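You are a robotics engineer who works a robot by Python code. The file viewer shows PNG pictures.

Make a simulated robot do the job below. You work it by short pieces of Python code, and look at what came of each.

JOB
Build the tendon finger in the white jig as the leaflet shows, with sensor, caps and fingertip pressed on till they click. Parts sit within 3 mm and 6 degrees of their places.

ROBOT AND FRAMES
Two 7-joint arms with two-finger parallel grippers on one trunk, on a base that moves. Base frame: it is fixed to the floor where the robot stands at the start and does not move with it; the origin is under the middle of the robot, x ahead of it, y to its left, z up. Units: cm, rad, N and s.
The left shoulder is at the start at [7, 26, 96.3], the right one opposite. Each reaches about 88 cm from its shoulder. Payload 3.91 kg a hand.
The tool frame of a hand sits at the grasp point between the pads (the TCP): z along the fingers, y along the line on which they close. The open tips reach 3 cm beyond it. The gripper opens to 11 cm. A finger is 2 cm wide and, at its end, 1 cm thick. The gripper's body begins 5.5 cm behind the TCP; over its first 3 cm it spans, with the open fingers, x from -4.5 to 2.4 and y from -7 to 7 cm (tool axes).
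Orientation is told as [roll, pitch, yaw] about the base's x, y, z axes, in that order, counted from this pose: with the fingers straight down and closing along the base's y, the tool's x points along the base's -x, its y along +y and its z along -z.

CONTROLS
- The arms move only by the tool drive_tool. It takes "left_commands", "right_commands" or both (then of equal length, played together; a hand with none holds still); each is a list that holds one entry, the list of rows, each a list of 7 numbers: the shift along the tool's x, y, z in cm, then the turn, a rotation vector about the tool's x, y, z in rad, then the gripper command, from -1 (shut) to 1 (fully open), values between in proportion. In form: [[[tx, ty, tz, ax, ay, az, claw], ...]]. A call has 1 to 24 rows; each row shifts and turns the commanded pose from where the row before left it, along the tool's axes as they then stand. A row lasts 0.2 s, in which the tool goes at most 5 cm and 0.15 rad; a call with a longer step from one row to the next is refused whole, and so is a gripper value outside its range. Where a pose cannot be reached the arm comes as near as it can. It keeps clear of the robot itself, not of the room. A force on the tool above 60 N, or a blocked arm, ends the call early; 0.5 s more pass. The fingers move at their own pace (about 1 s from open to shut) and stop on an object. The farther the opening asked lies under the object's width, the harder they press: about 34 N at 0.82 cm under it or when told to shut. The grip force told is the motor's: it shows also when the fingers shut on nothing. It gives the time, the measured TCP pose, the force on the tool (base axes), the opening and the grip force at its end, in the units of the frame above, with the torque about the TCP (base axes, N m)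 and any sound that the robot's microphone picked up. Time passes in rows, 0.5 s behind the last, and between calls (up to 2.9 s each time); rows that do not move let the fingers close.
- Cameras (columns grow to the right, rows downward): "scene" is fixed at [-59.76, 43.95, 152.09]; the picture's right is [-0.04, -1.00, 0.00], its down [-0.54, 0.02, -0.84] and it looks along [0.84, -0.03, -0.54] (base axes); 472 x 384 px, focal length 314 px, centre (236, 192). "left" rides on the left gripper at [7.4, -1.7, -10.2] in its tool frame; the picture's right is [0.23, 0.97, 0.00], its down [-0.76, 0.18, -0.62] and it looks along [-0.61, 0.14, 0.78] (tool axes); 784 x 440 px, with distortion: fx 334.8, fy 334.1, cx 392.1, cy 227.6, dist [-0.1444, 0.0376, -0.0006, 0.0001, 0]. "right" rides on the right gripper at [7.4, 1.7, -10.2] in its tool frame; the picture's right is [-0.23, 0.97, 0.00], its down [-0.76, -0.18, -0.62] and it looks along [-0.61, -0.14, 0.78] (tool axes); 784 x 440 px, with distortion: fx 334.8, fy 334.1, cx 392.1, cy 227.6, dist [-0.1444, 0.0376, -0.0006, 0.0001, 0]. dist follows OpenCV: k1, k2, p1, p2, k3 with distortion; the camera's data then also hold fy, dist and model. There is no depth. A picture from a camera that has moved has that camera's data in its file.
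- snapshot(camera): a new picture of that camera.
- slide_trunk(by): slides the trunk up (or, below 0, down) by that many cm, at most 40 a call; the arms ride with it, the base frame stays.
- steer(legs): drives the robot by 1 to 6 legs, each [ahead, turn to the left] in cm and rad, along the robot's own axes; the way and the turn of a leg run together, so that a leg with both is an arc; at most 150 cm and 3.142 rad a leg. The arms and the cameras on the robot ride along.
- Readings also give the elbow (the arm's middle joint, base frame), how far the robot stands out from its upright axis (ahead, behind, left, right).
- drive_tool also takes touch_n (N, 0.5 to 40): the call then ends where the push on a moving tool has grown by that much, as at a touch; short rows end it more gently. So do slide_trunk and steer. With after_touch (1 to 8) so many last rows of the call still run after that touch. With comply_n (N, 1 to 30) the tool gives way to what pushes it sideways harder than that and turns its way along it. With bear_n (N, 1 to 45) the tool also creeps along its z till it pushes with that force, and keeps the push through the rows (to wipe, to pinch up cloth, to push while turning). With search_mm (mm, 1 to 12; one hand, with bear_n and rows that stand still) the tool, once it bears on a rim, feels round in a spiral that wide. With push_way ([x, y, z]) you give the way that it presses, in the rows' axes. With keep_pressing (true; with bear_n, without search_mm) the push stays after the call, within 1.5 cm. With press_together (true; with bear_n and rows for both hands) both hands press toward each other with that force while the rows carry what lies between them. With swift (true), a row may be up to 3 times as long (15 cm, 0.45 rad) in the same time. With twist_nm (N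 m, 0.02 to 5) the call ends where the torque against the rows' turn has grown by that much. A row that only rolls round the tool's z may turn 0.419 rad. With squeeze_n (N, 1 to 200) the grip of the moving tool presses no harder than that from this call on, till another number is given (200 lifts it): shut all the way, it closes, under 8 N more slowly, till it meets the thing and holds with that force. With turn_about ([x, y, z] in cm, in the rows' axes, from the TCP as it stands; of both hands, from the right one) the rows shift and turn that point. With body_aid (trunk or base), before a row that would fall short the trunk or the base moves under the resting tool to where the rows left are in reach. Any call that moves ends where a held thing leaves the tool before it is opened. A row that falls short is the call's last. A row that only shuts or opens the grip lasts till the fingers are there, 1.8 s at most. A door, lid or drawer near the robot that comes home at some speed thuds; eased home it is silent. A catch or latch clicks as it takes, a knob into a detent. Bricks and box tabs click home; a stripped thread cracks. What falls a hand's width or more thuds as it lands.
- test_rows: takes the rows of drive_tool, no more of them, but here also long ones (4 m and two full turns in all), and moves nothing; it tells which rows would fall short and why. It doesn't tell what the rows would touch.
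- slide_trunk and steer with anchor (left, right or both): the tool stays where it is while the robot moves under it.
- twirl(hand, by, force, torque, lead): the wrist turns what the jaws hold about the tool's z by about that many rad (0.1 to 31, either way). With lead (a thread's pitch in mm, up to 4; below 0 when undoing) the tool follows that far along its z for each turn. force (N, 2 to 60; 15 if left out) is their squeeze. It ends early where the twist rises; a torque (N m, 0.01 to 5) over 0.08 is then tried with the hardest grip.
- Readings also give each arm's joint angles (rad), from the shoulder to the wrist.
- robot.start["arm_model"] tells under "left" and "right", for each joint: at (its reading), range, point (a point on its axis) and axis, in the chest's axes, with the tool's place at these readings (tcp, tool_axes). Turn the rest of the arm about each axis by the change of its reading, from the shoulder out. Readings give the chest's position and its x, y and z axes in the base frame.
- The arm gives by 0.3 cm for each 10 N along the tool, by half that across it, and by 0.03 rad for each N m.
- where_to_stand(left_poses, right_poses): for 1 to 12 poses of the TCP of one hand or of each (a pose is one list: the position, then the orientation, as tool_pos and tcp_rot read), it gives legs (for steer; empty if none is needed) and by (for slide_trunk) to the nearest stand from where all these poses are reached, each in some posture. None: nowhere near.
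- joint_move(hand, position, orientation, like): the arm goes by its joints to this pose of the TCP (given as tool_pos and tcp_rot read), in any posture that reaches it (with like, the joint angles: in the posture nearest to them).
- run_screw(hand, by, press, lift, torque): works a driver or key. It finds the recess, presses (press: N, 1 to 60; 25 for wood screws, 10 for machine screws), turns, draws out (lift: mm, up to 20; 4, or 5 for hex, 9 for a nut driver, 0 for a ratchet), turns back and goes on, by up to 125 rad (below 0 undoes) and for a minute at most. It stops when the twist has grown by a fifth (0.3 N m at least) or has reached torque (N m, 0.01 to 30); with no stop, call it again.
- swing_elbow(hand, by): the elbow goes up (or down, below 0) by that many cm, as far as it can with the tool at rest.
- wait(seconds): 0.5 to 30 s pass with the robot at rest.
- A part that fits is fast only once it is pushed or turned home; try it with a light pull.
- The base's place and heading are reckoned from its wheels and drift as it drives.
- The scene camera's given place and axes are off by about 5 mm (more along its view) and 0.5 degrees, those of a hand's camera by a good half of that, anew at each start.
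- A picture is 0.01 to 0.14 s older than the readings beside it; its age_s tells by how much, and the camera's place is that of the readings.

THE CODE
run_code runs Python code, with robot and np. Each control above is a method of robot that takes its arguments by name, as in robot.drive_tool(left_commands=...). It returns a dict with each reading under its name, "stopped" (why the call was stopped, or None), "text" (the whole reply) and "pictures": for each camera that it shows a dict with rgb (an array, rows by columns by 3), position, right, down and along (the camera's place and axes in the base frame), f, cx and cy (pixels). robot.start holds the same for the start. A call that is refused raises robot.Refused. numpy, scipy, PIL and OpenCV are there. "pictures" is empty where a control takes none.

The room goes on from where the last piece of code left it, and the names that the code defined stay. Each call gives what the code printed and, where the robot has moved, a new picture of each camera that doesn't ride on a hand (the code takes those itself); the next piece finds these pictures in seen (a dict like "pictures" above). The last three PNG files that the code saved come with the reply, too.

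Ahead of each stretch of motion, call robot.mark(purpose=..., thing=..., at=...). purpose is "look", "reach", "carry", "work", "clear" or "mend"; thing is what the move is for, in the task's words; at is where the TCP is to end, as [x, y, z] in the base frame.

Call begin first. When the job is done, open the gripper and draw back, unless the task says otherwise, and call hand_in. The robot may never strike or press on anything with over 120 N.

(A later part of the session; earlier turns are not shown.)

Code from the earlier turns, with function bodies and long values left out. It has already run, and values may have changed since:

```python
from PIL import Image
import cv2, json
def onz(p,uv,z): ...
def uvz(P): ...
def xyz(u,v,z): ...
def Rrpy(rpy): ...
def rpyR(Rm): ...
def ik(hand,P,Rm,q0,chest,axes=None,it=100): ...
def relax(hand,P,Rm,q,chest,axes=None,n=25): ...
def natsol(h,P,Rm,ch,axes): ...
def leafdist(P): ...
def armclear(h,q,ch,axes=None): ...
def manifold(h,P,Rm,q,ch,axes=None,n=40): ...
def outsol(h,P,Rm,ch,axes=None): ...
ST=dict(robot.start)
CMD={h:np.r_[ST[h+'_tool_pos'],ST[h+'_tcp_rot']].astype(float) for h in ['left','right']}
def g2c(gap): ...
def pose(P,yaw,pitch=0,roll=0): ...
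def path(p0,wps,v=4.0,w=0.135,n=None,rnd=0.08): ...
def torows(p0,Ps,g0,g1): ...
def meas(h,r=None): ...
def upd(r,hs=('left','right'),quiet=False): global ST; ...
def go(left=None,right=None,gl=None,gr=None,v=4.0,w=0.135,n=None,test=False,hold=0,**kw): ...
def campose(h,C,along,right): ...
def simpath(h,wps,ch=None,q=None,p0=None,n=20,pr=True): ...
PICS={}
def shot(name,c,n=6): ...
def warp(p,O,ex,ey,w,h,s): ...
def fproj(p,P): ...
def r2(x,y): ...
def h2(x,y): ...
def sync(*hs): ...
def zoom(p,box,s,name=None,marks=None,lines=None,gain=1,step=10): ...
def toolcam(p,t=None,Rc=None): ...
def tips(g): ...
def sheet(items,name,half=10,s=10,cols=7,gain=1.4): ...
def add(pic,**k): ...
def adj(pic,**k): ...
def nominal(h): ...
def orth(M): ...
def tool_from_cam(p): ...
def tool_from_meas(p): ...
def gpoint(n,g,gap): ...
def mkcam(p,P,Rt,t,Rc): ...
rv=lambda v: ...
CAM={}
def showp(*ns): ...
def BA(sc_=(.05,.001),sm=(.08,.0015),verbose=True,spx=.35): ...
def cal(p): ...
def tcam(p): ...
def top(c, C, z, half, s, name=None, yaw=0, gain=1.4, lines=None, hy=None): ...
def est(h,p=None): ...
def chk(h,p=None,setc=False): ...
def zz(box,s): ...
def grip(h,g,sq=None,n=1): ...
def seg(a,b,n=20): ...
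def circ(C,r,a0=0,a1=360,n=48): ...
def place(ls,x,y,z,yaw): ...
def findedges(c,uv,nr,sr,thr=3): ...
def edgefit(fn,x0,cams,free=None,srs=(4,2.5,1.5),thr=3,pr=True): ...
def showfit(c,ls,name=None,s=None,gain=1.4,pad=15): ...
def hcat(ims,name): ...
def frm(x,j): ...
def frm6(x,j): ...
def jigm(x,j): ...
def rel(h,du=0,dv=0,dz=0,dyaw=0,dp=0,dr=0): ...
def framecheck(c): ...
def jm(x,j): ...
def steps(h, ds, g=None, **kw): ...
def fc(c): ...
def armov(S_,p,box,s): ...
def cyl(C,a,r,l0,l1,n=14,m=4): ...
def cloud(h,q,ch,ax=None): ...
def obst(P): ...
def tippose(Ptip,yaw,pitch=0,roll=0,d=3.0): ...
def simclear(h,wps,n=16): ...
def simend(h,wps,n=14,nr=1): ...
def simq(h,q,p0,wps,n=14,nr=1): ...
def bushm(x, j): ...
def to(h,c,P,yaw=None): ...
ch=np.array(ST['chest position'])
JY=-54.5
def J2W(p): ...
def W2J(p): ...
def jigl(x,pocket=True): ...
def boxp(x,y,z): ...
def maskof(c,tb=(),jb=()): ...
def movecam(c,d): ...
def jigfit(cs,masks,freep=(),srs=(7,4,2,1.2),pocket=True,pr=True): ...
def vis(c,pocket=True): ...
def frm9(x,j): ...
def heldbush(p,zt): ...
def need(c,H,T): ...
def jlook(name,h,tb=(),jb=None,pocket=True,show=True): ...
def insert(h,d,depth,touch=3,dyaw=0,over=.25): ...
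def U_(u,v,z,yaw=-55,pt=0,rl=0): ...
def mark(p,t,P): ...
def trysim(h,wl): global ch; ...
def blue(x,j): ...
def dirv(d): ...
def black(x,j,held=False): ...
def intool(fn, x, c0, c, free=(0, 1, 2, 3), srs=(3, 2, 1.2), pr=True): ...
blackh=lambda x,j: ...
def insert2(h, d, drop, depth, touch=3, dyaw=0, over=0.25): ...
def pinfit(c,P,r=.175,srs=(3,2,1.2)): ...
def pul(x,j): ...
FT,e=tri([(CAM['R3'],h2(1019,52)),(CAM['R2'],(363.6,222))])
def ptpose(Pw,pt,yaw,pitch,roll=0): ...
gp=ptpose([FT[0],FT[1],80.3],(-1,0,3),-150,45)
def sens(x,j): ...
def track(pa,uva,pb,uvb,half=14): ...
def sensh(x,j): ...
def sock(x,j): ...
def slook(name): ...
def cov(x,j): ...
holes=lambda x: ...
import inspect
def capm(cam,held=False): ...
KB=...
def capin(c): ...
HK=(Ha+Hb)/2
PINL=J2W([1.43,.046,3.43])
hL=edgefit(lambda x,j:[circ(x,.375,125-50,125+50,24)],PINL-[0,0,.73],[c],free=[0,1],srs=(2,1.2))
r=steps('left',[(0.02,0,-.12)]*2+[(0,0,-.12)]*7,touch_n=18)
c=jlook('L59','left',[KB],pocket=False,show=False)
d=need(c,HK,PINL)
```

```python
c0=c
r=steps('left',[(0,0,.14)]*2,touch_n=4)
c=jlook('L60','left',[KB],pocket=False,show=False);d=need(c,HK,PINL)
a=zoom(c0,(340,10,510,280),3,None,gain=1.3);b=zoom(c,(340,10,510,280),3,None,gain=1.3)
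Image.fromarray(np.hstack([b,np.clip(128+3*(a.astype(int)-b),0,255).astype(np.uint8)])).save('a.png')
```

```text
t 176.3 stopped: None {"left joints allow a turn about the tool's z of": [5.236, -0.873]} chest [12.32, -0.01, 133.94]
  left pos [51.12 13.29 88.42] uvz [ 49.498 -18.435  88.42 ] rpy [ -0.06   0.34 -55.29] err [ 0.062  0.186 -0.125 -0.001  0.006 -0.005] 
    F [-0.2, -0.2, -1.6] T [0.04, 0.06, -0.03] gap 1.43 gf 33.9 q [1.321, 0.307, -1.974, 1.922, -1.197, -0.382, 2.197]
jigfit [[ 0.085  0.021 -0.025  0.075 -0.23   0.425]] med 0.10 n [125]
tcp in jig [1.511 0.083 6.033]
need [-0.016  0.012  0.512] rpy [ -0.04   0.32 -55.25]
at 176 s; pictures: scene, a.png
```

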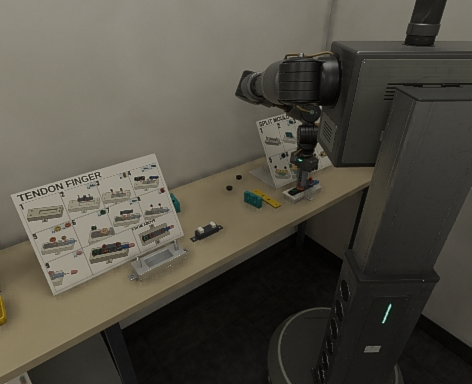

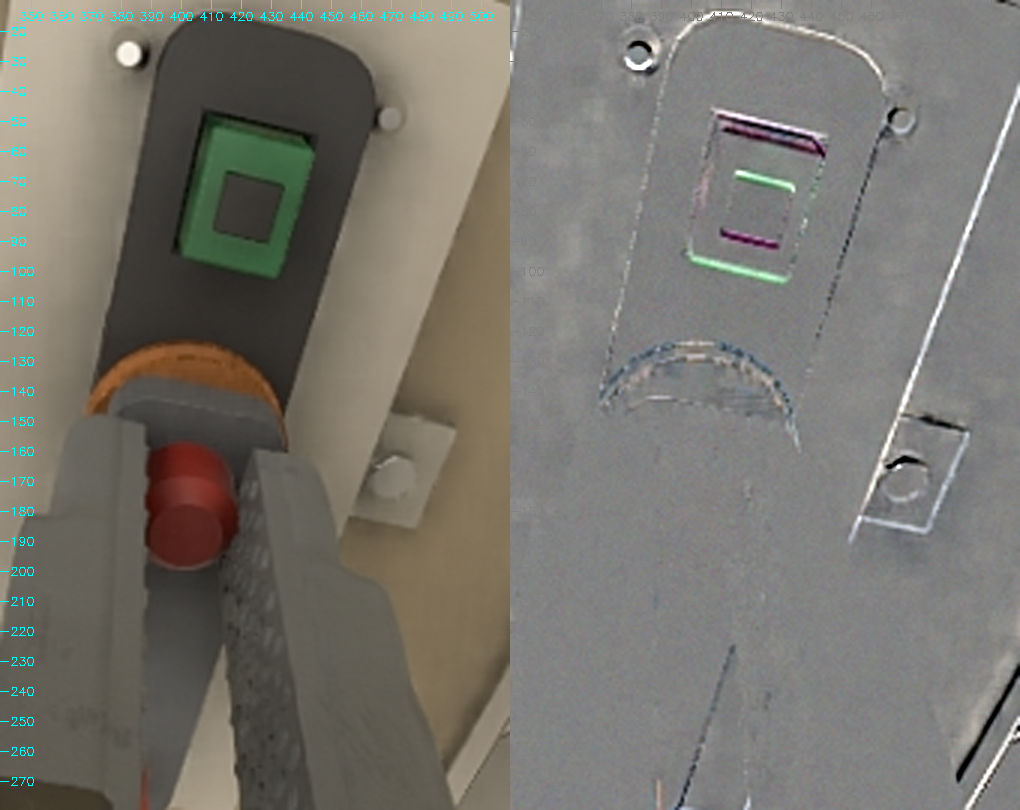

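```python
r=steps('left',[(0,0,-.12)]*4,touch_n=4)
LP=U_(51,-14,96.5)
print(trysim('left',[rel('left',dz=4),LP]))
p=shot('R18','right',4);cr=cal(p)
print(cr['P'],np.degrees(rpyR(cr['Rt'])),FT,gp)
zoom(cr,(0,0,784,440),1.5,'b.png',step=50)
zoom(cr,(360,140,430,210),12,'a.png',marks=fproj(cr,[FT,[FT[0],FT[1],80]]),gain=1.4);
```

```text
t 177.6 stopped: stopped in row 4 (left hand): the force on the tool changed by as much as was asked; the commanded pose now lies on the row's line, as far along as the tool got {"left joints allow a turn about the tool's z of": [5.236, -0.873], 'stopped in row 4 (left hand)': "the force on the tool changed by as much as was asked; the commanded pose now lies on the row's line, as far along as the tool got"} chest [12.3, -0.01, 133.94]
  left pos [51.11 13.23 88.29] uvz [ 49.455 -18.478  88.29 ] rpy [ -0.06   0.23 -55.35] err [ 0.052  0.126  0.225 -0.001  0.004 -0.006] 
    F [-0.4, 0.2, 0.9] T [-0.01, 0.02, -0.02] gap 1.43 gf 33.8 q [1.318, 0.307, -1.976, 1.918, -1.196, -0.386, 2.194]
[ 1.63  0.38 -2.15  2.21 -1.07 -0.27  2.36] (0.0, array([33.9,  7.5, 47.7, 17.5]), 0.05)
4 rows; every row is in reach
True
[ 80.287 -16.415  87.939] [   0.146   44.751 -149.209] [ 83.533 -14.655  82.091] [ 82.308 -15.363  83.128   0.      0.785  -2.618]
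at 178 s; pictures: scene, b.png, a.png
```

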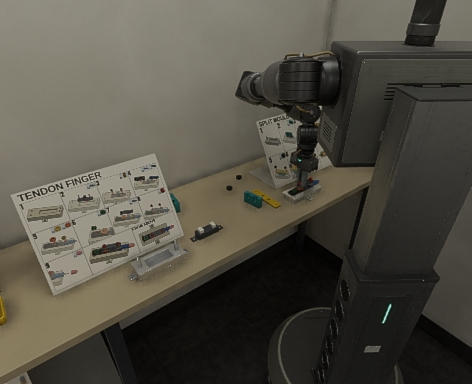

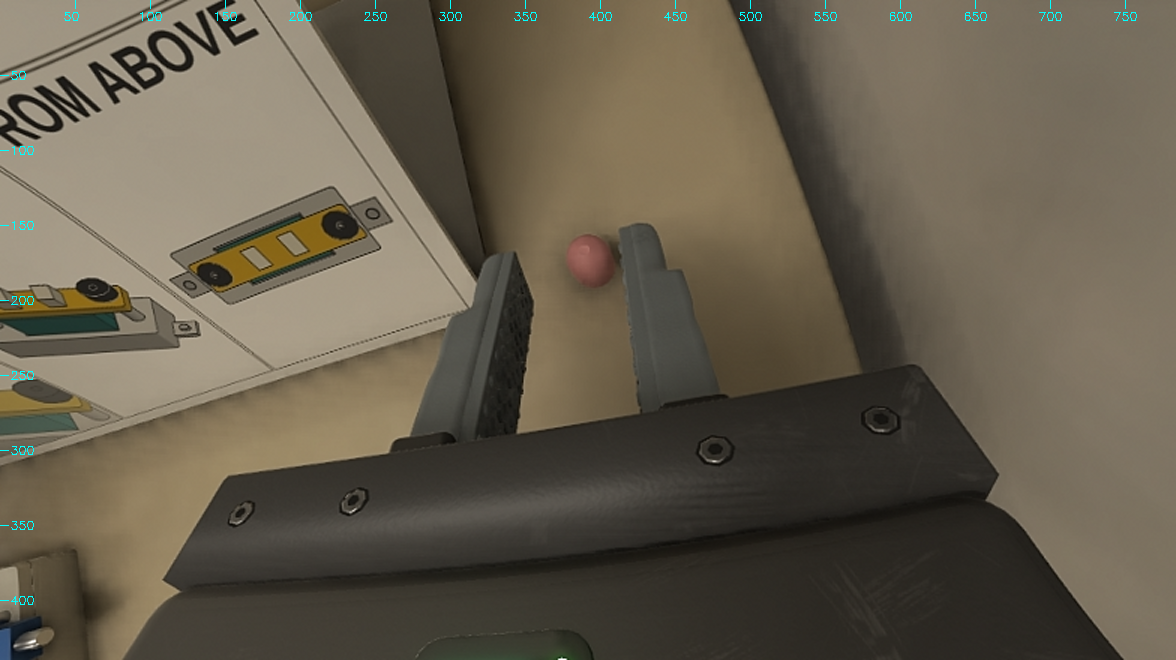

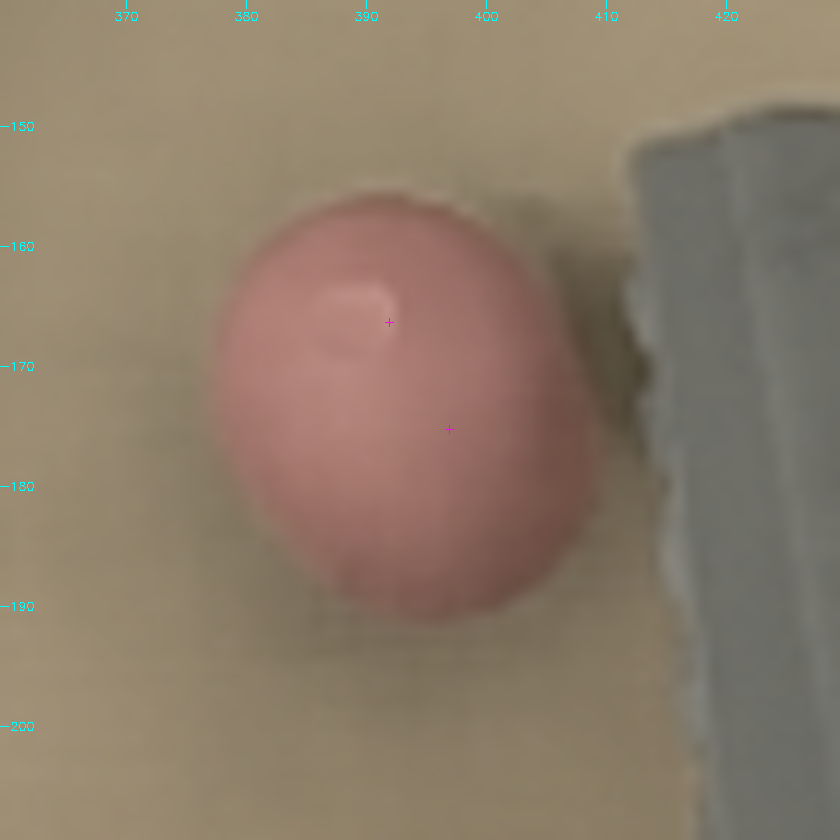

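```python
it=[]
for k,p in PICS.items():
    if k[0] in 'RL':
        cc_=CAM[k] if k in CAM else cal(p)
        P=np.r_[FT[:2],81.2];uv=fproj(cc_,[P])[0]
        if 15<uv[0]<770 and 15<uv[1]<425:
            px=np.asarray(p['rgb'])[int(uv[1]),int(uv[0])].astype(float)
            if px[0]>1.3*px[1]: it.append((k+' %.0f'%np.linalg.norm(P-cc_['position']),p,uv))
print([i[0] for i in it])
sheet(it,'a.png',half=24,s=6,cols=4)
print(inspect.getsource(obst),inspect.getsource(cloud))
```

```text
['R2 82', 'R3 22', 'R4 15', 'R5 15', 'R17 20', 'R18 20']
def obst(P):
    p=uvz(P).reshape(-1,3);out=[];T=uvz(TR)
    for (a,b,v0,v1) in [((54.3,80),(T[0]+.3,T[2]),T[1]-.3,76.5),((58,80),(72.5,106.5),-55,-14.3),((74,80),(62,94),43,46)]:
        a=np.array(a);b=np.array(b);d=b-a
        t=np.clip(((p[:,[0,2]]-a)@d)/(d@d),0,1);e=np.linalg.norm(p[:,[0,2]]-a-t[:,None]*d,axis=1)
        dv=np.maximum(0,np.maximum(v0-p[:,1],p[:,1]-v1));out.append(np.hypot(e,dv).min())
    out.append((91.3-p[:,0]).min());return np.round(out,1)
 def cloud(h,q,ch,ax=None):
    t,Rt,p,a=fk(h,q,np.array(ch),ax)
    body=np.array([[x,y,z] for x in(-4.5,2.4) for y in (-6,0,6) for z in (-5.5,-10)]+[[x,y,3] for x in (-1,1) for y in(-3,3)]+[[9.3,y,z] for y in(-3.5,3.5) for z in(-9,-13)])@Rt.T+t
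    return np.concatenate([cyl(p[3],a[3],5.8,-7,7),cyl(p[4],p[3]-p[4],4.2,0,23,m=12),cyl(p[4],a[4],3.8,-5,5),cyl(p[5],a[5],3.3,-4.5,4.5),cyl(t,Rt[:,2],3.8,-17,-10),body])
at 178 s; pictures: a.png
```

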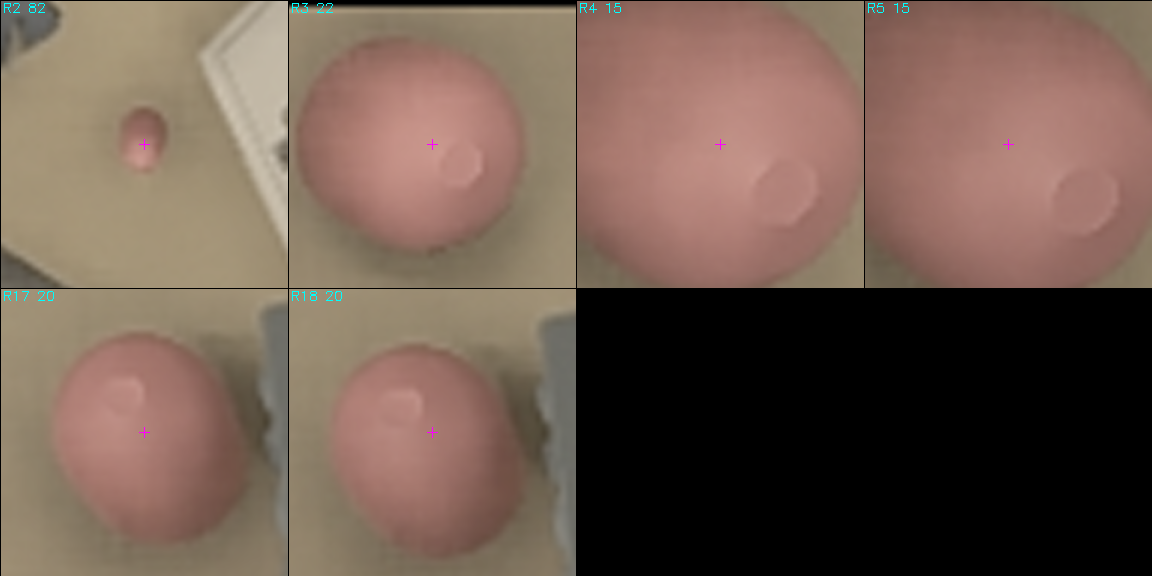

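```python
def tipm(cam,ax0=(0,0,1),flat=True,lim=(-80,80),lim2=(-80,80),sides=(1,-1)):
    def fn(x,j):
        C=x[:3];R,hc,ht,rf=x[3:7];ax=np.array(ax0,float)
        if len(x)>7: ax=rv(x[7:10])@ax
        O=np.array(cam['position']);dv=O-C;e1=dv-ax*(dv@ax);dd=np.linalg.norm(e1);e1/=dd;e2=np.cross(ax,e1)
        a0=np.arccos(min(R/dd,.95));a=np.radians(np.linspace(*lim,24))*a0/(np.pi/2)
        ls=[C+R*(np.outer(np.cos(a),e1)+np.outer(np.sin(a),e2))]
        S=C+ax*hc;w=O-S;D=np.linalg.norm(w);w/=D;f1=ax-w*(ax@w);f1/=np.linalg.norm(f1)
        a=np.radians(np.linspace(*lim2,24));rr=R*np.sqrt(1-(R/D)**2)
        ls.append(S+w*R*R/D+rr*(np.outer(np.cos(a),f1)+np.outer(np.sin(a),e2)))
        for s in sides:
            q=C+R*(np.cos(a0)*e1+s*np.sin(a0)*e2);ls.append(seg(q+ax*.1,q+ax*(hc-.1),6))
        if flat:
            a=np.linspace(0,2*np.pi,20);ls.append(C+ax*ht+rf*(np.outer(np.cos(a),e1)+np.outer(np.sin(a),e2)))
        return ls
    return fn
ims=[];XT={}
for k in ['R3','R4','R5','R17','R18']:
    cc_=CAM[k] if k in CAM else cal(PICS[k])
    x=edgefit(tipm(cc_,flat=False),[FT[0],FT[1],80,.85,1.5,2.3,.19],[cc_],free=[0,1,3,4],srs=(5,3,2,1.2),thr=2,pr=False)
    x[5]=x[4]+x[3]
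    x=edgefit(tipm(cc_),x,[cc_],free=[0,1,3,4,5,6],srs=(2,1.2),thr=1)
    XT[k]=x
    ims.append(cv2.resize(showfit(cc_,tipm(cc_)(x,0),pad=5),(280,280)))
Image.fromarray(np.hstack(ims)).save('a.png')
```

```text
fit [ 83.353 -14.706  80.      0.864   1.48    2.712   0.194] med 0.20 n 79
fit [ 83.307 -14.643  80.      0.845   1.79    2.694   0.193] med 0.19 n 80
fit [ 83.392 -14.679  80.      0.844   1.823   2.71    0.199] med 0.22 n 80
fit [ 83.52  -14.695  80.      0.892   1.605   2.638   0.191] med 0.16 n 79
fit [ 83.599 -14.579  80.      1.1     0.331   1.208   0.091] med 0.31 n 80
at 178 s; pictures: a.png
```

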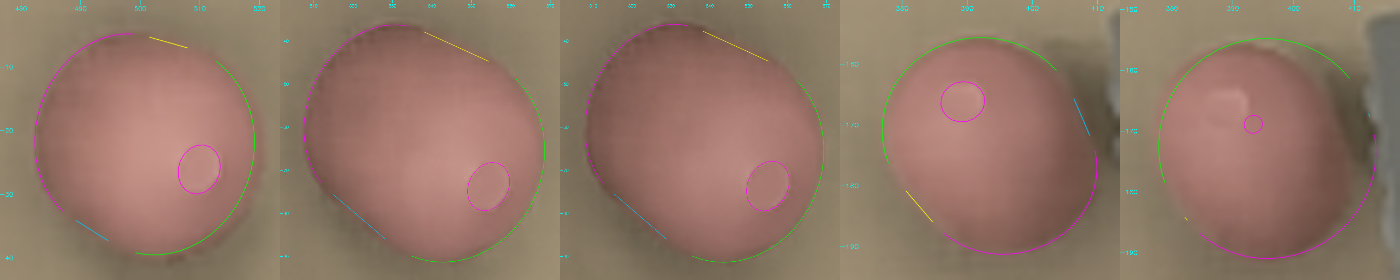

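```python
TS=[.875,1.72,2.7,.194]
xt=edgefit(tipm(cr),np.r_[83.5,-14.55,80,TS],[cr],free=[0,1],srs=(2.5,2,1.2),thr=1)
showfit(cr,tipm(cr)(xt,0),'b.png',pad=5,s=8)
print(uvz(xt[:3]))
it=[]
for k,p in PICS.items():
    if k[0] in 'RL' and ((k[0]=='R' and int(k[1:])>=11) or k in('L52','L44','L43','L34','L35','L36','L37','L27','L28','L29','L30')):
        cc_=CAM[k] if k in CAM else cal(p)
        P=J2W([12.7,0,.5]);uv=fproj(cc_,[P])[0]
        if 15<uv[0]<770 and 15<uv[1]<425: it.append((k+' %.0f'%np.linalg.norm(P-cc_['position']),p,uv))
sheet(it,'a.png',half=40,s=3,cols=5)
```

```text
fit [ 83.352 -14.652  80.      0.875   1.72    2.7     0.194] med 0.20 n 77
[ 59.874 -59.811  80.   ]
at 178 s; pictures: b.png, a.png
```

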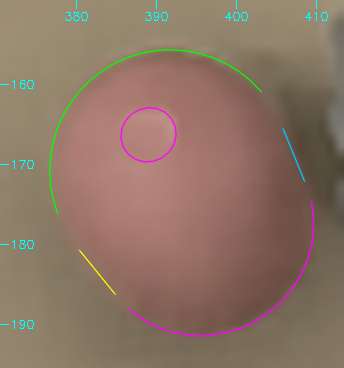

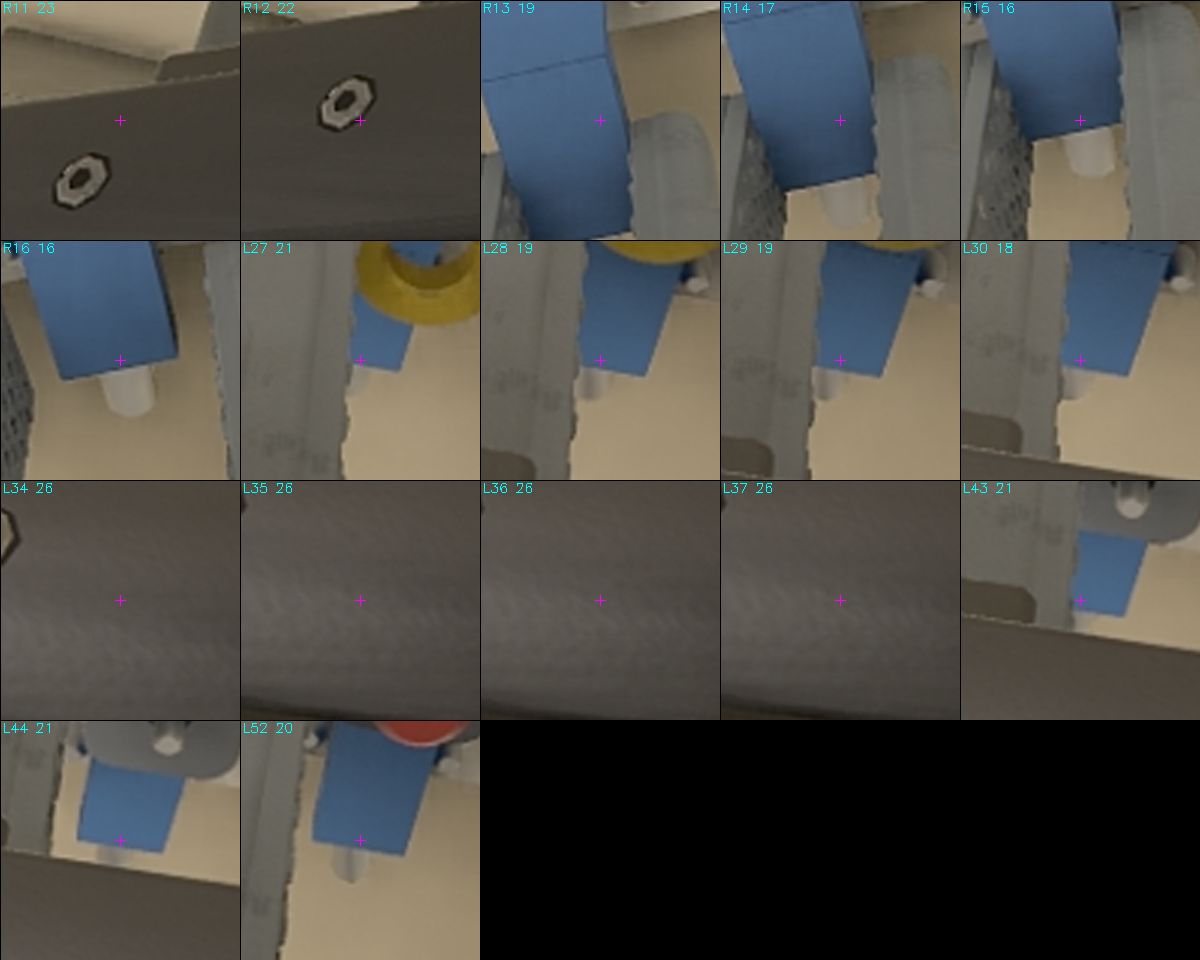

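```python
gp=ptpose([xt[0],xt[1],80.45],(-1,0,3),-150,45)
Pg=CMD['right'].copy();Pg[:3]+=gp[:3]-cr['P']
print(CMD['right'],Pg,gp)
mark('clear','second red cap',LP)
r=grip('left',g2c(3.2))
c=jlook('L61','left',[KB],pocket=False,show=False)
r=go(left=[rel('left',dz=4),LP],gl=g2c(8),n=6)
Pm=(CMD['right']+Pg)/2;Pm[:2]=CMD['right'][:2]*.3+Pg[:2]*.7
if trysim('right',[Pm,Pg]) or True:
    pass
p=shot('L62','left',4)
zoom(p,(280,60,520,300),4,'a.png',gain=1.2);
```

```text
[ 80.165 -16.6    88.103   0.      0.785  -2.618] [ 82.004 -15.544  83.442   0.      0.785  -2.618] [ 82.127 -15.359  83.278   0.      0.785  -2.618]
t 178.4 stopped: None {'left_mean force': [0.05, 0.06, 0.19], 'right_mean force': [-0.2, -0.21, 0.11], "left joints allow a turn about the tool's z of": [5.236, -0.873]} chest [12.3, -0.01, 133.94]
  left pos [51.13 13.22 88.28] uvz [ 49.466 -18.498  88.28 ] rpy [ -0.06   0.23 -55.29] err [ 0.078  0.035  0.039 -0.001  0.004 -0.005] 
    F [-0.4, 0.6, 0.3] T [0.0, 0.03, -0.02] gap 3.2 gf 0.0 q [1.318, 0.307, -1.976, 1.916, -1.196, -0.386, 2.192]
jigfit [[ 0.085  0.084 -0.027  0.266 -0.181  0.32 ]] med 0.11 n [105]
tcp in jig [1.502 0.089 5.875]
t 180.0 stopped: None {"left joints allow a turn about the tool's z of": [5.236, -0.698]} chest [12.33, -0.03, 133.8]
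  left pos [49.79 17.92 96.5 ] uvz [ 51.064 -13.879  96.5  ] rpy [  0.11   0.   -55.18] err [-0.017  0.136  0.     0.002  0.    -0.003] 
    F [-0.7, -0.6, 0.4] T [0.01, -0.01, 0.05] gap 8.0 gf 0.1 q [1.536, 0.431, -1.993, 2.21, -1.232, -0.281, 2.344]
[ 0.94  0.39 -1.48  1.01 -0.28 -0.25 -1.88] (0.0, array([87.4,  1.9, 96.7, 30. ]), 0.03)
3 rows; every row is in reach
at 180 s; pictures: scene, a.png
```

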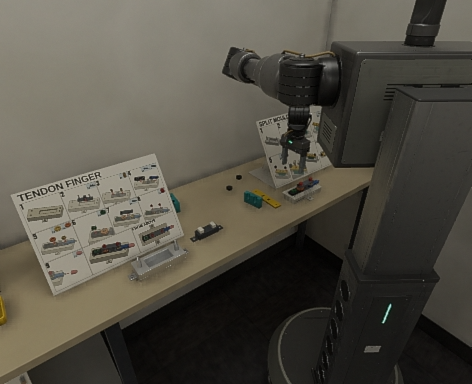

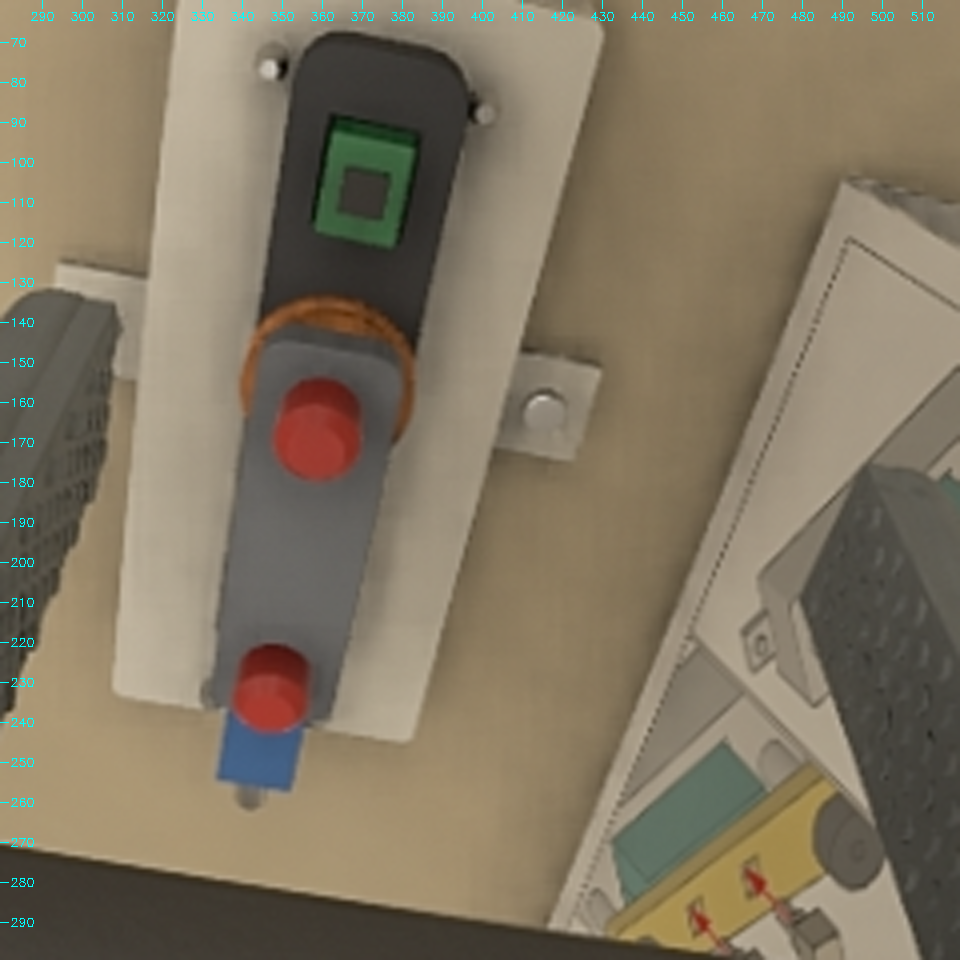

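```python
mark('reach','fingertip',gp)
r=go(right=[Pm,Pg],n=8,touch_n=5)
p=shot('R19','right',4);cr=cal(p)
xt=edgefit(tipm(cr),xt,[cr],free=[0,1],srs=(5,3,2,1.2),thr=1)
print(cr['P'],np.degrees(rpyR(cr['Rt'])),'base in tool',cr['Rt'].T@(xt[:3]-cr['P']),'shoulder in tool',cr['Rt'].T@(xt[:3]+[0,0,1.75]-cr['P']))
zoom(cr,(290,120,470,280),6,'a.png',lines=[fproj(cr,l) for l in tipm(cr)(xt,0)],gain=1.3);
```

```text
t 182.5 stopped: None {"right joints allow a turn about the tool's z of": [5.061, -1.92]} chest [12.36, -0.04, 133.8]
  right pos [ 82.19 -15.59  83.26] uvz [ 58.384 -59.913  83.26 ] rpy [   0.17   44.75 -149.2 ] err [ 0.186 -0.046 -0.182  0.003 -0.004  0.014] 
    F [0.1, 0.0, -0.3] T [0.01, 0.01, 0.01] gap 2.98 gf 0.0 q [0.993, 0.382, -1.616, 0.997, -0.241, -0.22, -1.778]
fit [ 83.558 -14.759  80.      0.875   1.72    2.7     0.194] med 0.22 n 80
[ 82.166 -15.471  83.303] [   0.188   44.751 -149.194] base in tool [-1.218  0.09   3.445] shoulder in tool [0.014 0.094 2.202]
at 183 s; pictures: scene, a.png
```

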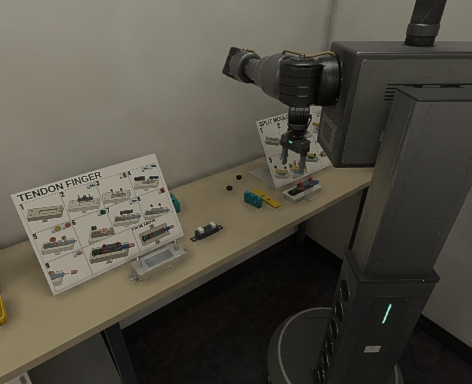

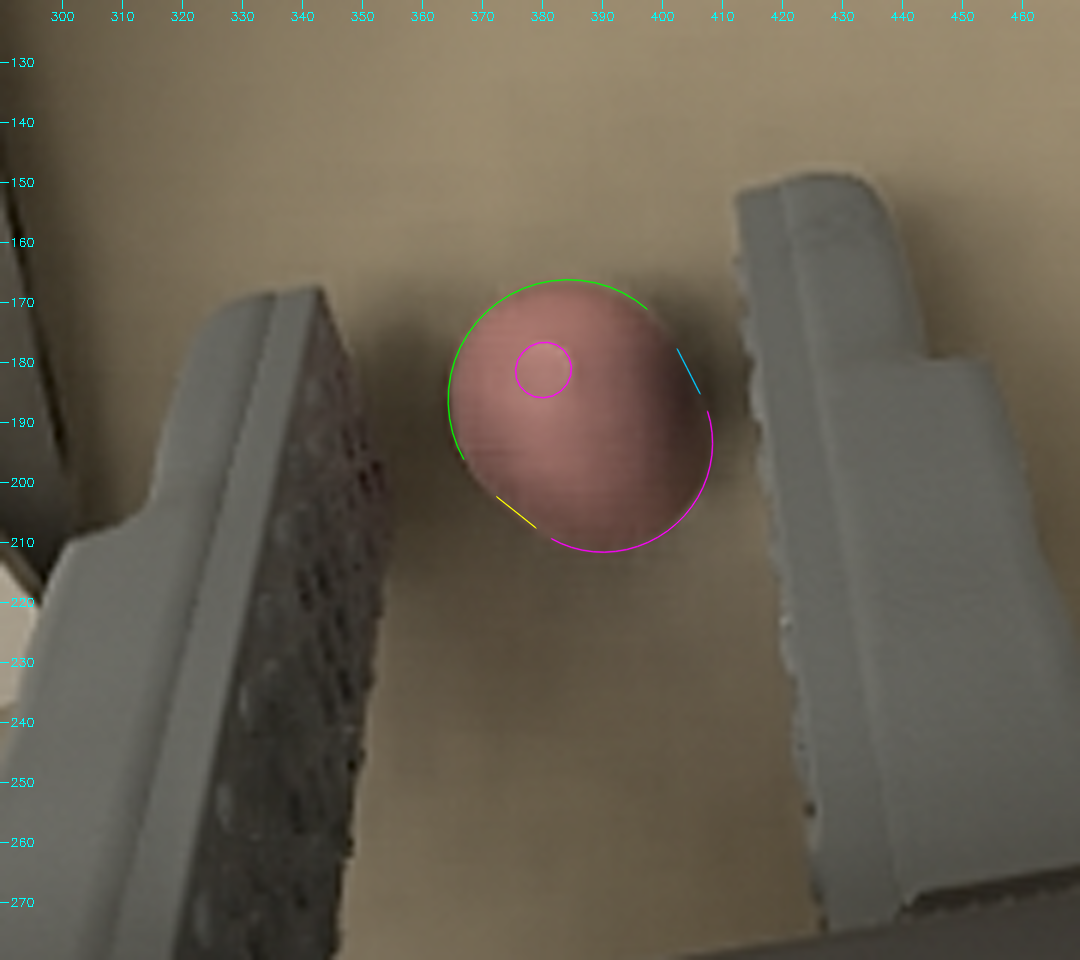

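```python
r=grip('right',-1,200)
p=shot('R20','right',4);cT=cal(p)
tm=lambda cam:tipm(cam,lim=(-80,20),lim2=(-80,30),sides=())
for lim in [((-80,20),(-80,30)),((-20,80),(-30,80))]:
    ls=tipm(cT,lim=lim[0],lim2=lim[1],sides=())(xt,0);print([fproj(cT,l)[[0,-1]].round() for l in ls[:2]])
zoom(cT,(330,140,440,240),9,'a.png',lines=[fproj(cT,l) for l in tipm(cT)(xt,0)],gain=1.3);
```

```text
t 183.3 stopped: None {'left_mean force': [0.28, 0.22, 0.03], 'right_mean force': [0.16, -0.07, 0.0], "right joints allow a turn about the tool's z of": [5.061, -1.92]} chest [12.35, -0.05, 133.8]
  right pos [ 82.2  -15.59  83.24] uvz [ 58.392 -59.919  83.24 ] rpy [   0.17   44.75 -149.2 ] err [ 0.196 -0.046 -0.202  0.003 -0.004  0.014] 
    F [0.7, 0.3, 0.2] T [0.02, 0.01, -0.05] gap 1.66 gf 34.5 q [0.993, 0.382, -1.616, 0.995, -0.241, -0.218, -1.778]
[array([[381., 209.],
       [405., 203.]]), array([[367., 196.],
       [381., 166.]])]
[array([[397., 210.],
       [407., 188.]]), array([[365., 179.],
       [397., 171.]])]
at 183 s; pictures: scene, a.png
```

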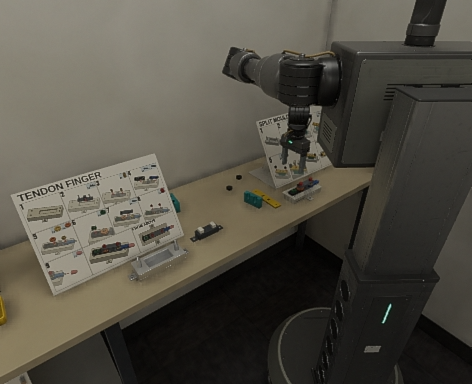

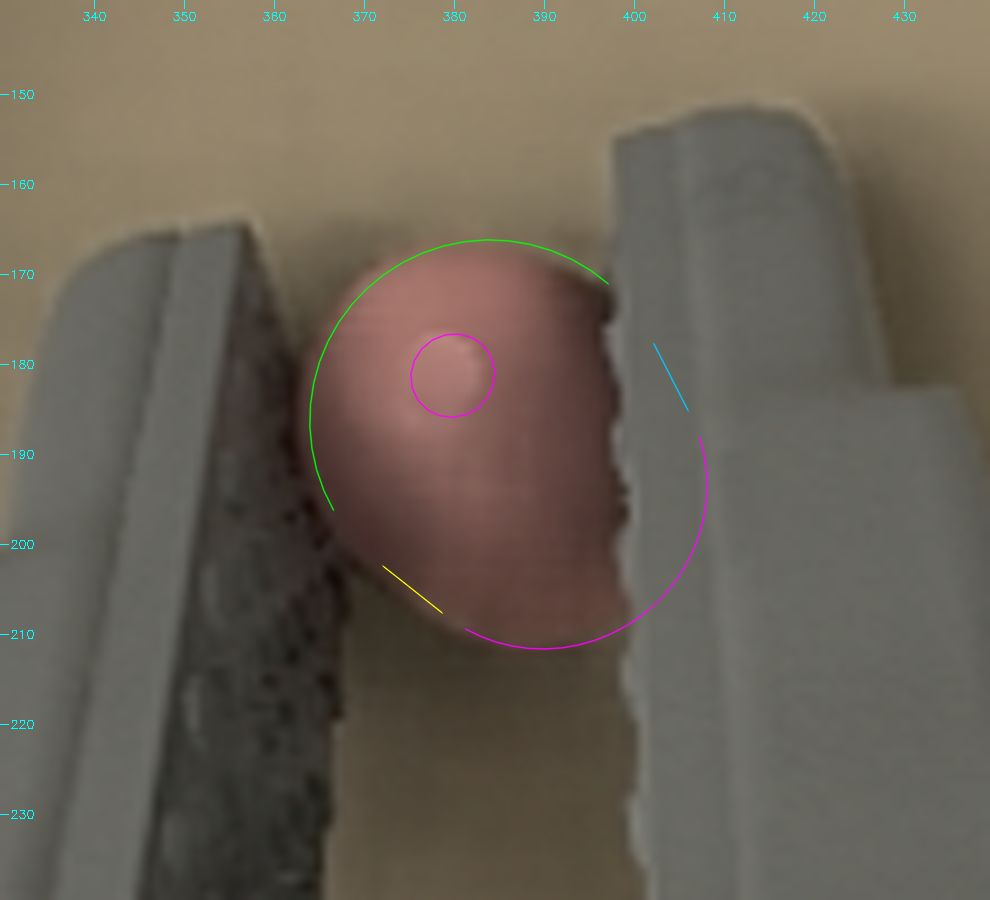

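```python
tm=lambda cam:tipm(cam,lim=(-85,-25),lim2=(-40,60),sides=(-1,))
xT=edgefit(tm(cT),xt,[cT],free=[0,1],srs=(2.5,2,1.2),thr=1)
xT2=edgefit(tm(cT),np.r_[xT,0,0,0],[cT],free=[0,1,7,8],srs=(1.5,1.2),thr=1)
showfit(cT,tm(cT)(xT,0),'a.png',s=8)
HT=cT['Rt'].T@(xT[:3]-cT['P']);AT=cT['Rt'].T@[0,0,-1];print('HT',HT,'AT',AT)
def tp(x,y=0,z=.5,yaw=JY-180,pt=-45): return ptpose(J2W([x,y,z]),HT,yaw,pt)
A0=tp(21,0.05,.5);A1=tp(12.2,0.05,.5)
print(uvz(A0[:3]),uvz(A1[:3]),'axis',uvz(Rrpy(A0[3:])@AT),uvz(J2W([-1,0,0])-J2W([0,0,0])))
W1=rel('right',du=-1,dv=-.3,dz=3)
wl=[W1,U_(53,-57,90,-175,18),U_(49.7,-47,89,-218,-28),A0]
print(trysim('right',wl));print(trysim('right',wl+[A1]))
q=simq('right',np.array(ST['right_joint angles']),CMD['right'],wl+[A1],n=24)[0];cl=cloud('right',q,ch);print('lowest',cl[:,2].min())
cl2=cloud('left',np.array(ST['left_joint angles']),ch)
from scipy.spatial.distance import cdist
print('arms',cdist(cl,cl2).min(),[j['range'] for j in robot.start['arm_model']['right']['joints']] if 'joints' in robot.start['arm_model']['right'] else robot.start['arm_model']['right'].keys())
```

```text
fit [ 83.536 -14.697  80.      0.875   1.72    2.7     0.194] med 0.17 n 72
fit [ 83.538 -14.695  80.      0.875   1.72    2.7     0.194   0.001  -0.002
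   0.   ] med 0.16 n 72
HT [-1.198  0.018  3.435] AT [-0.704 -0.002  0.71 ]
[ 49.69  -41.255  84.412] [ 49.613 -32.455  84.412] axis [-0.006  1.    -0.004] [-0.009  1.     0.   ]
[ 1.2   0.09 -2.05  0.74 -0.78  0.87  0.24] (0.0, array([72.6,  2. , 82.6, 30.3]), 0.15)
19 rows; every row is in reach
False
[ 1.15  0.09 -1.89  0.97 -0.8   0.59  0.35] (0.0, array([63.8,  2. , 74. , 30.4]), 0.17)
21 rows; every row is in reach
False
lowest 81.58343185729706
arms 18.10503609255155 dict_keys(['at', 'range', 'point', 'axis', 'slides', 'tcp', 'tool_axes'])
at 183 s; pictures: scene, a.png
```

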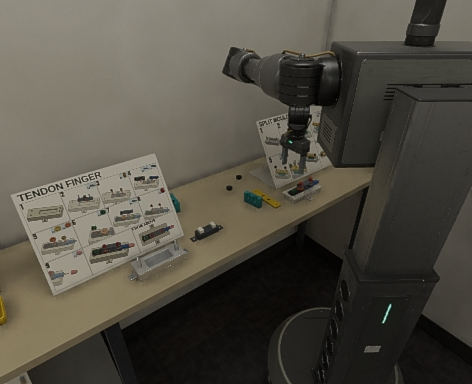

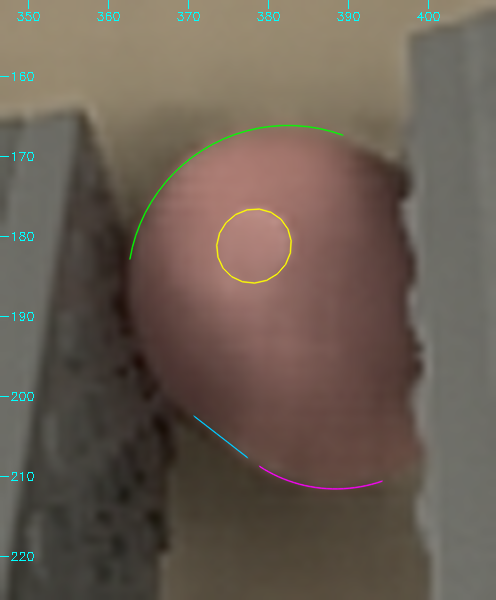

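```python
q=np.array(ST['right_joint angles'])
for p_ in path(CMD['right'],wl,n=19):
    q,e=ik('right',p_[:3],Rrpy(p_[3:]),q,ch);cl=cloud('right',q,ch)
    print(uvz(p_[:3]).round(1),np.degrees(p_[3:]).round(),obst(cl)[1],cl[:,2].min().round(1),'cam',uvz(p_[:3]+Rrpy(p_[3:])@[7.4,1.7,-10.2]).round(1),q.round(2))
ims=[]
for k in ['R0','R2']:
    cc_=CAM[k] if k in CAM else cal(PICS[k])
    box=np.concatenate([seg(xyz(*a,80),xyz(*b,80),10) for a,b in [((42.5,-30),(56.5,-30)),((56.5,-30),(56.5,-68)),((56.5,-68),(42.5,-68)),((42.5,-68),(42.5,-30))]])
    ims.append(zoom(cc_,(0,0,784,440),1.5,None,lines=[fproj(cc_,box)],step=100))
Image.fromarray(np.vstack(ims)).save('a.png')
```

```text
[ 57.8 -59.8  84.7] [   0.   44. -151.] 2.0 81.8 cam [ 55.8 -61.3  97.2] [ 1.01  0.42 -1.6   1.09 -0.27 -0.28 -1.75]
[ 56.9 -59.7  86.5] [   0.   42. -153.] 2.2 83.6 cam [ 55.4 -61.2  99. ] [ 1.04  0.46 -1.58  1.19 -0.37 -0.38 -1.67]
[ 56.  -59.1  87.5] [   0.   37. -158.] 2.5 84.5 cam [ 55.4 -60.8 100.1] [ 1.07  0.45 -1.54  1.24 -0.53 -0.48 -1.54]
[ 55.1 -58.5  88.2] [   0.   32. -162.] 3.0 85.1 cam [ 55.6 -60.5 100.8] [ 1.09  0.43 -1.5   1.25 -0.71 -0.55 -1.39]
[ 54.3 -57.9  88.9] [   0.   26. -167.] 3.8 85.8 cam [ 55.6 -60.3 101.3] [ 1.11  0.39 -1.45  1.23 -0.9  -0.58 -1.23]
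[ 53.5 -57.3  89.5] [   0.   21. -172.] 4.6 86.4 cam [ 55.6 -60.3 101.7] [ 1.13  0.34 -1.4   1.19 -1.07 -0.59 -1.09]
[ 52.9 -56.4  89.8] [   0.   15. -177.] 5.3 86.7 cam [ 55.7 -60.2 101.6] [ 1.14  0.29 -1.36  1.12 -1.21 -0.57 -0.97]
[ 52.4 -55.3  89.8] [   0.   10. -182.] 5.6 86.7 cam [ 55.8 -60.  101.2] [ 1.15  0.23 -1.34  1.02 -1.31 -0.53 -0.88]
[ 52.  -54.1  89.7] [   0.    5. -187.] 5.9 86.6 cam [ 55.7 -59.8 100.5] [ 1.16  0.18 -1.32  0.91 -1.38 -0.48 -0.82]
[ 51.7 -52.9  89.6] [   0.   -1. -192.] 6.2 86.6 cam [ 55.5 -59.6  99.7] [ 1.17  0.12 -1.3   0.78 -1.44 -0.42 -0.77]
[ 51.3 -51.8  89.5] [   0.   -6. -197.] 6.5 86.4 cam [ 55.1 -59.5  98.9] [ 1.19  0.07 -1.32  0.66 -1.47 -0.32 -0.74]
[ 50.9 -50.6  89.4] [   0.  -11. -202.] 6.8 86.2 cam [ 54.4 -59.3  97.9] [ 1.23  0.02 -1.43  0.54 -1.47 -0.13 -0.69]
[ 50.5 -49.5  89.2] [   0.  -17. -207.] 7.0 86.1 cam [ 53.6 -59.1  96.9] [ 1.25 -0.03 -1.56  0.41 -1.46  0.08 -0.66]
[ 50.1 -48.3  89.1] [   0.  -22. -212.] 7.0 85.9 cam [ 52.7 -58.8  95.8] [ 1.26 -0.09 -1.76  0.31 -1.45  0.38 -0.61]
[ 49.8 -47.   88.7] [   0.  -27. -217.] 6.9 85.6 cam [ 51.6 -58.2  94.4] [ 1.26 -0.09 -1.91  0.33 -1.4   0.61 -0.5 ]
[ 49.7 -45.4  87.7] [   0.  -33. -223.] 6.5 84.6 cam [ 50.6 -57.2  92.3] [ 1.23 -0.09 -1.97  0.35 -1.33  0.75 -0.38]
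[ 49.7 -43.7  86.3] [   0.  -38. -228.] 5.9 83.3 cam [ 49.6 -55.9  89.8] [ 1.19 -0.08 -1.99  0.34 -1.26  0.85 -0.28]
[ 49.7 -42.1  85. ] [   0.  -43. -232.] 5.4 82.2 cam [ 48.6 -54.5  87.5] [ 1.15 -0.08 -1.96  0.31 -1.2   0.91 -0.22]
[ 49.7 -41.3  84.4] [   0.  -45. -234.] 5.2 81.6 cam [ 48.1 -53.7  86.4] [ 1.12 -0.08 -1.94  0.3  -1.18  0.93 -0.19]
at 183 s; pictures: a.png
```

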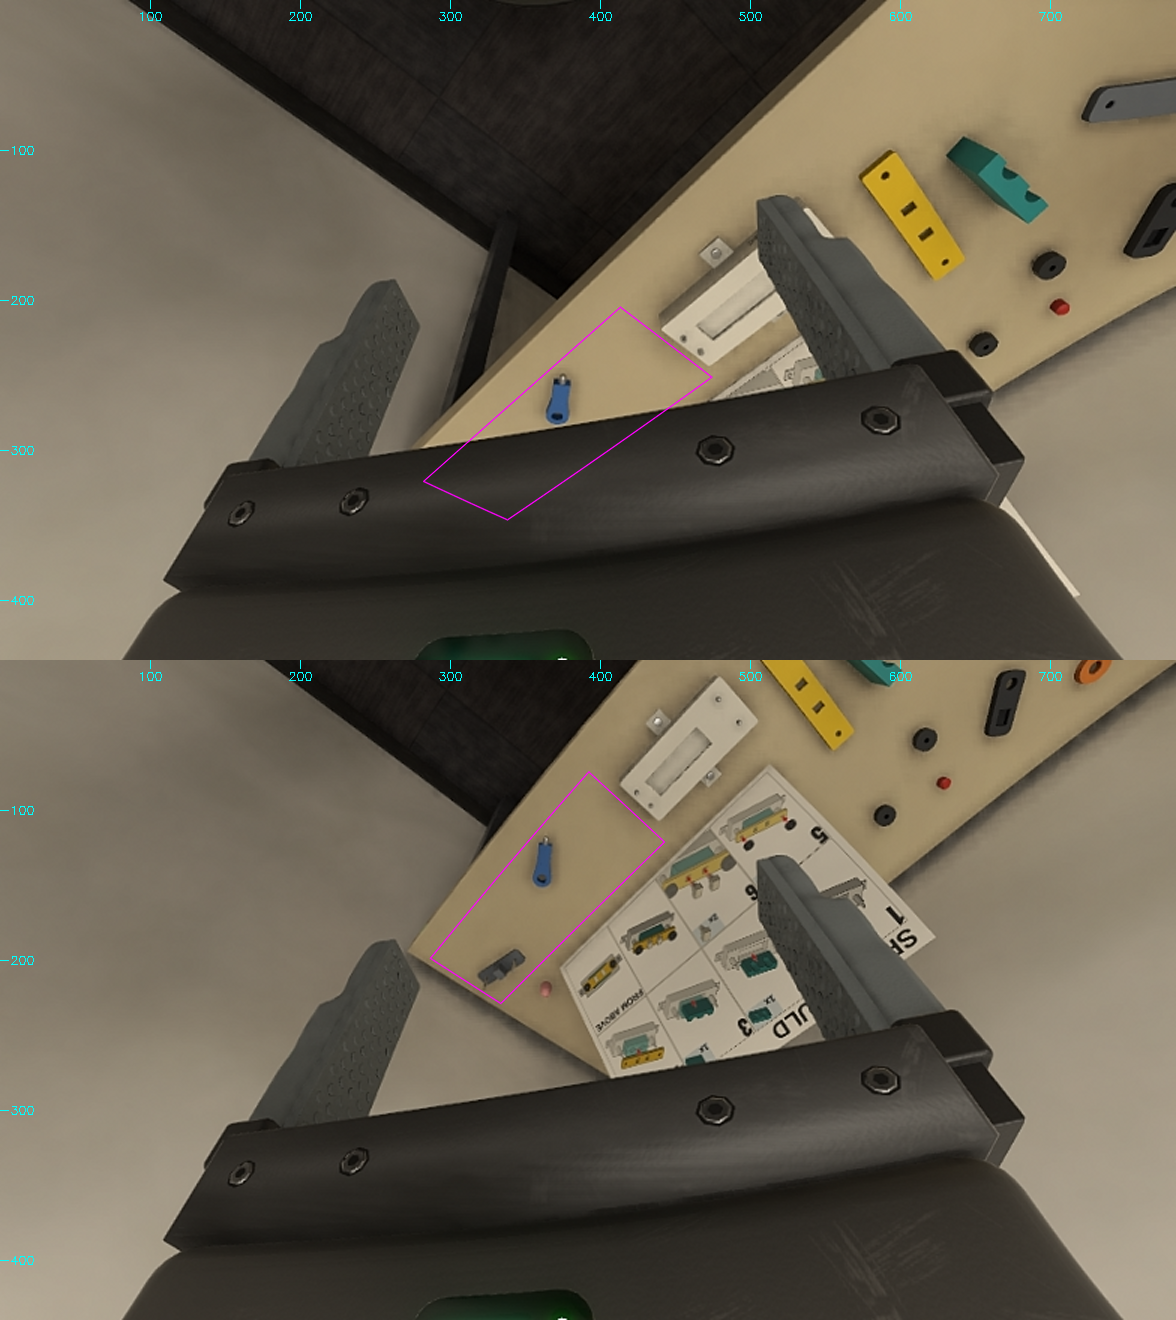

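```python
for k,pts in (('R0',[(160,0),(480,245)]),('R2',[(175,0),(480,188)])):
    cc_=CAM[k] if k in CAM else cal(PICS[k])
    for a,b in pts:
        try: print(k,uvz(onz(cc_,(a/1.5,b/1.5),8)))
        except Exception as e: print(k,uvz(onz(cc_,a/1.5,b/1.5,8)))
A0=tp(19.5,0.05,.5)
wl=[W1,U_(53,-54.5,90,-175,18),U_(49.7,-43,88.5,-218,-28),A0]
q=np.array(ST['right_joint angles'])
for p_ in path(CMD['right'],wl,n=19):
    q,e=ik('right',p_[:3],Rrpy(p_[3:]),q,ch);q=relax('right',p_[:3],Rrpy(p_[3:]),q,ch,n=1);cl=cloud('right',q,ch)
    print(uvz(p_[:3]).round(1),np.degrees(p_[3:]).round(),obst(cl)[1],cl[:,2].min().round(1),'vmin',uvz(cl)[:,1].min().round(1),q.round(2))
t=go(right=wl,test=True)
```

```text
R0 [-41.045 -69.151   8.   ]
R0 [ 41.307 -72.473   8.   ]
R2 [-43.212 -87.34    8.   ]
R2 [ 45.201 -78.534   8.   ]
[ 57.8 -59.7  84.7] [   0.   44. -151.] 1.9 81.8 vmin -67.8 [ 0.98  0.42 -1.54  1.08 -0.29 -0.29 -1.79]
[ 56.9 -59.3  86.5] [   0.   42. -153.] 1.9 83.6 vmin -68.8 [ 0.99  0.46 -1.49  1.19 -0.4  -0.41 -1.73]
[ 56.  -58.4  87.5] [   0.   37. -158.] 2.0 84.5 vmin -68.9 [ 1.02  0.45 -1.45  1.25 -0.56 -0.53 -1.59]
[ 55.1 -57.3  88.2] [   0.   32. -162.] 2.7 85.1 vmin -68.5 [ 1.05  0.42 -1.42  1.27 -0.74 -0.61 -1.41]
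[ 54.3 -56.2  88.9] [   0.   26. -167.] 3.7 85.8 vmin -67.8 [ 1.08  0.37 -1.41  1.27 -0.93 -0.64 -1.21]
[ 53.5 -55.   89.5] [   0.   21. -172.] 4.6 86.4 vmin -67.0 [ 1.12  0.32 -1.4   1.23 -1.1  -0.62 -1.03]
[ 52.9 -53.8  89.8] [   0.   15. -177.] 5.2 86.7 vmin -65.7 [ 1.15  0.27 -1.42  1.18 -1.22 -0.57 -0.87]
[ 52.4 -52.5  89.7] [   0.   10. -182.] 5.6 86.6 vmin -64.3 [ 1.18  0.21 -1.45  1.1  -1.3  -0.48 -0.75]
[ 52.  -51.2  89.6] [   0.    5. -187.] 5.8 86.5 vmin -62.8 [ 1.21  0.16 -1.48  1.01 -1.34 -0.38 -0.65]
[ 51.7 -49.8  89.4] [   0.   -1. -192.] 6.1 86.4 vmin -61.3 [ 1.23  0.12 -1.52  0.92 -1.38 -0.27 -0.58]
[ 51.3 -48.5  89.2] [   0.   -6. -197.] 6.3 86.1 vmin -59.9 [ 1.24  0.07 -1.55  0.84 -1.4  -0.15 -0.52]
[ 50.9 -47.2  89. ] [   0.  -11. -202.] 6.2 85.9 vmin -58.9 [ 1.25  0.04 -1.58  0.76 -1.41 -0.03 -0.48]
[ 50.5 -45.8  88.9] [   0.  -17. -207.] 6.3 85.7 vmin -58.7 [ 1.25  0.02 -1.62  0.69 -1.41  0.1  -0.43]
[ 50.1 -44.5  88.7] [   0.  -22. -212.] 6.5 85.5 vmin -58.3 [ 1.24  0.01 -1.65  0.65 -1.4   0.22 -0.37]
[ 49.8 -43.2  88.3] [   0.  -27. -217.] 6.7 85.1 vmin -57.9 [ 1.23  0.01 -1.68  0.63 -1.37  0.35 -0.31]
[ 49.7 -42.1  87.3] [   0.  -33. -223.] 6.3 84.3 vmin -57.9 [ 1.21  0.01 -1.74  0.61 -1.31  0.49 -0.24]
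[ 49.7 -41.1  86.1] [   0.  -38. -228.] 5.8 83.1 vmin -58.0 [ 1.19  0.01 -1.8   0.59 -1.21  0.63 -0.15]
[ 49.7 -40.2  85. ] [   0.  -43. -232.] 5.4 82.1 vmin -58.4 [ 1.16  0.03 -1.83  0.61 -1.11  0.72 -0.04]
[ 49.7 -39.8  84.4] [   0.  -45. -234.] 5.2 81.6 vmin -58.6 [ 1.15  0.06 -1.87  0.66 -1.01  0.76  0.05]
19 rows; every row is in reach
at 183 s; pictures: scene
```

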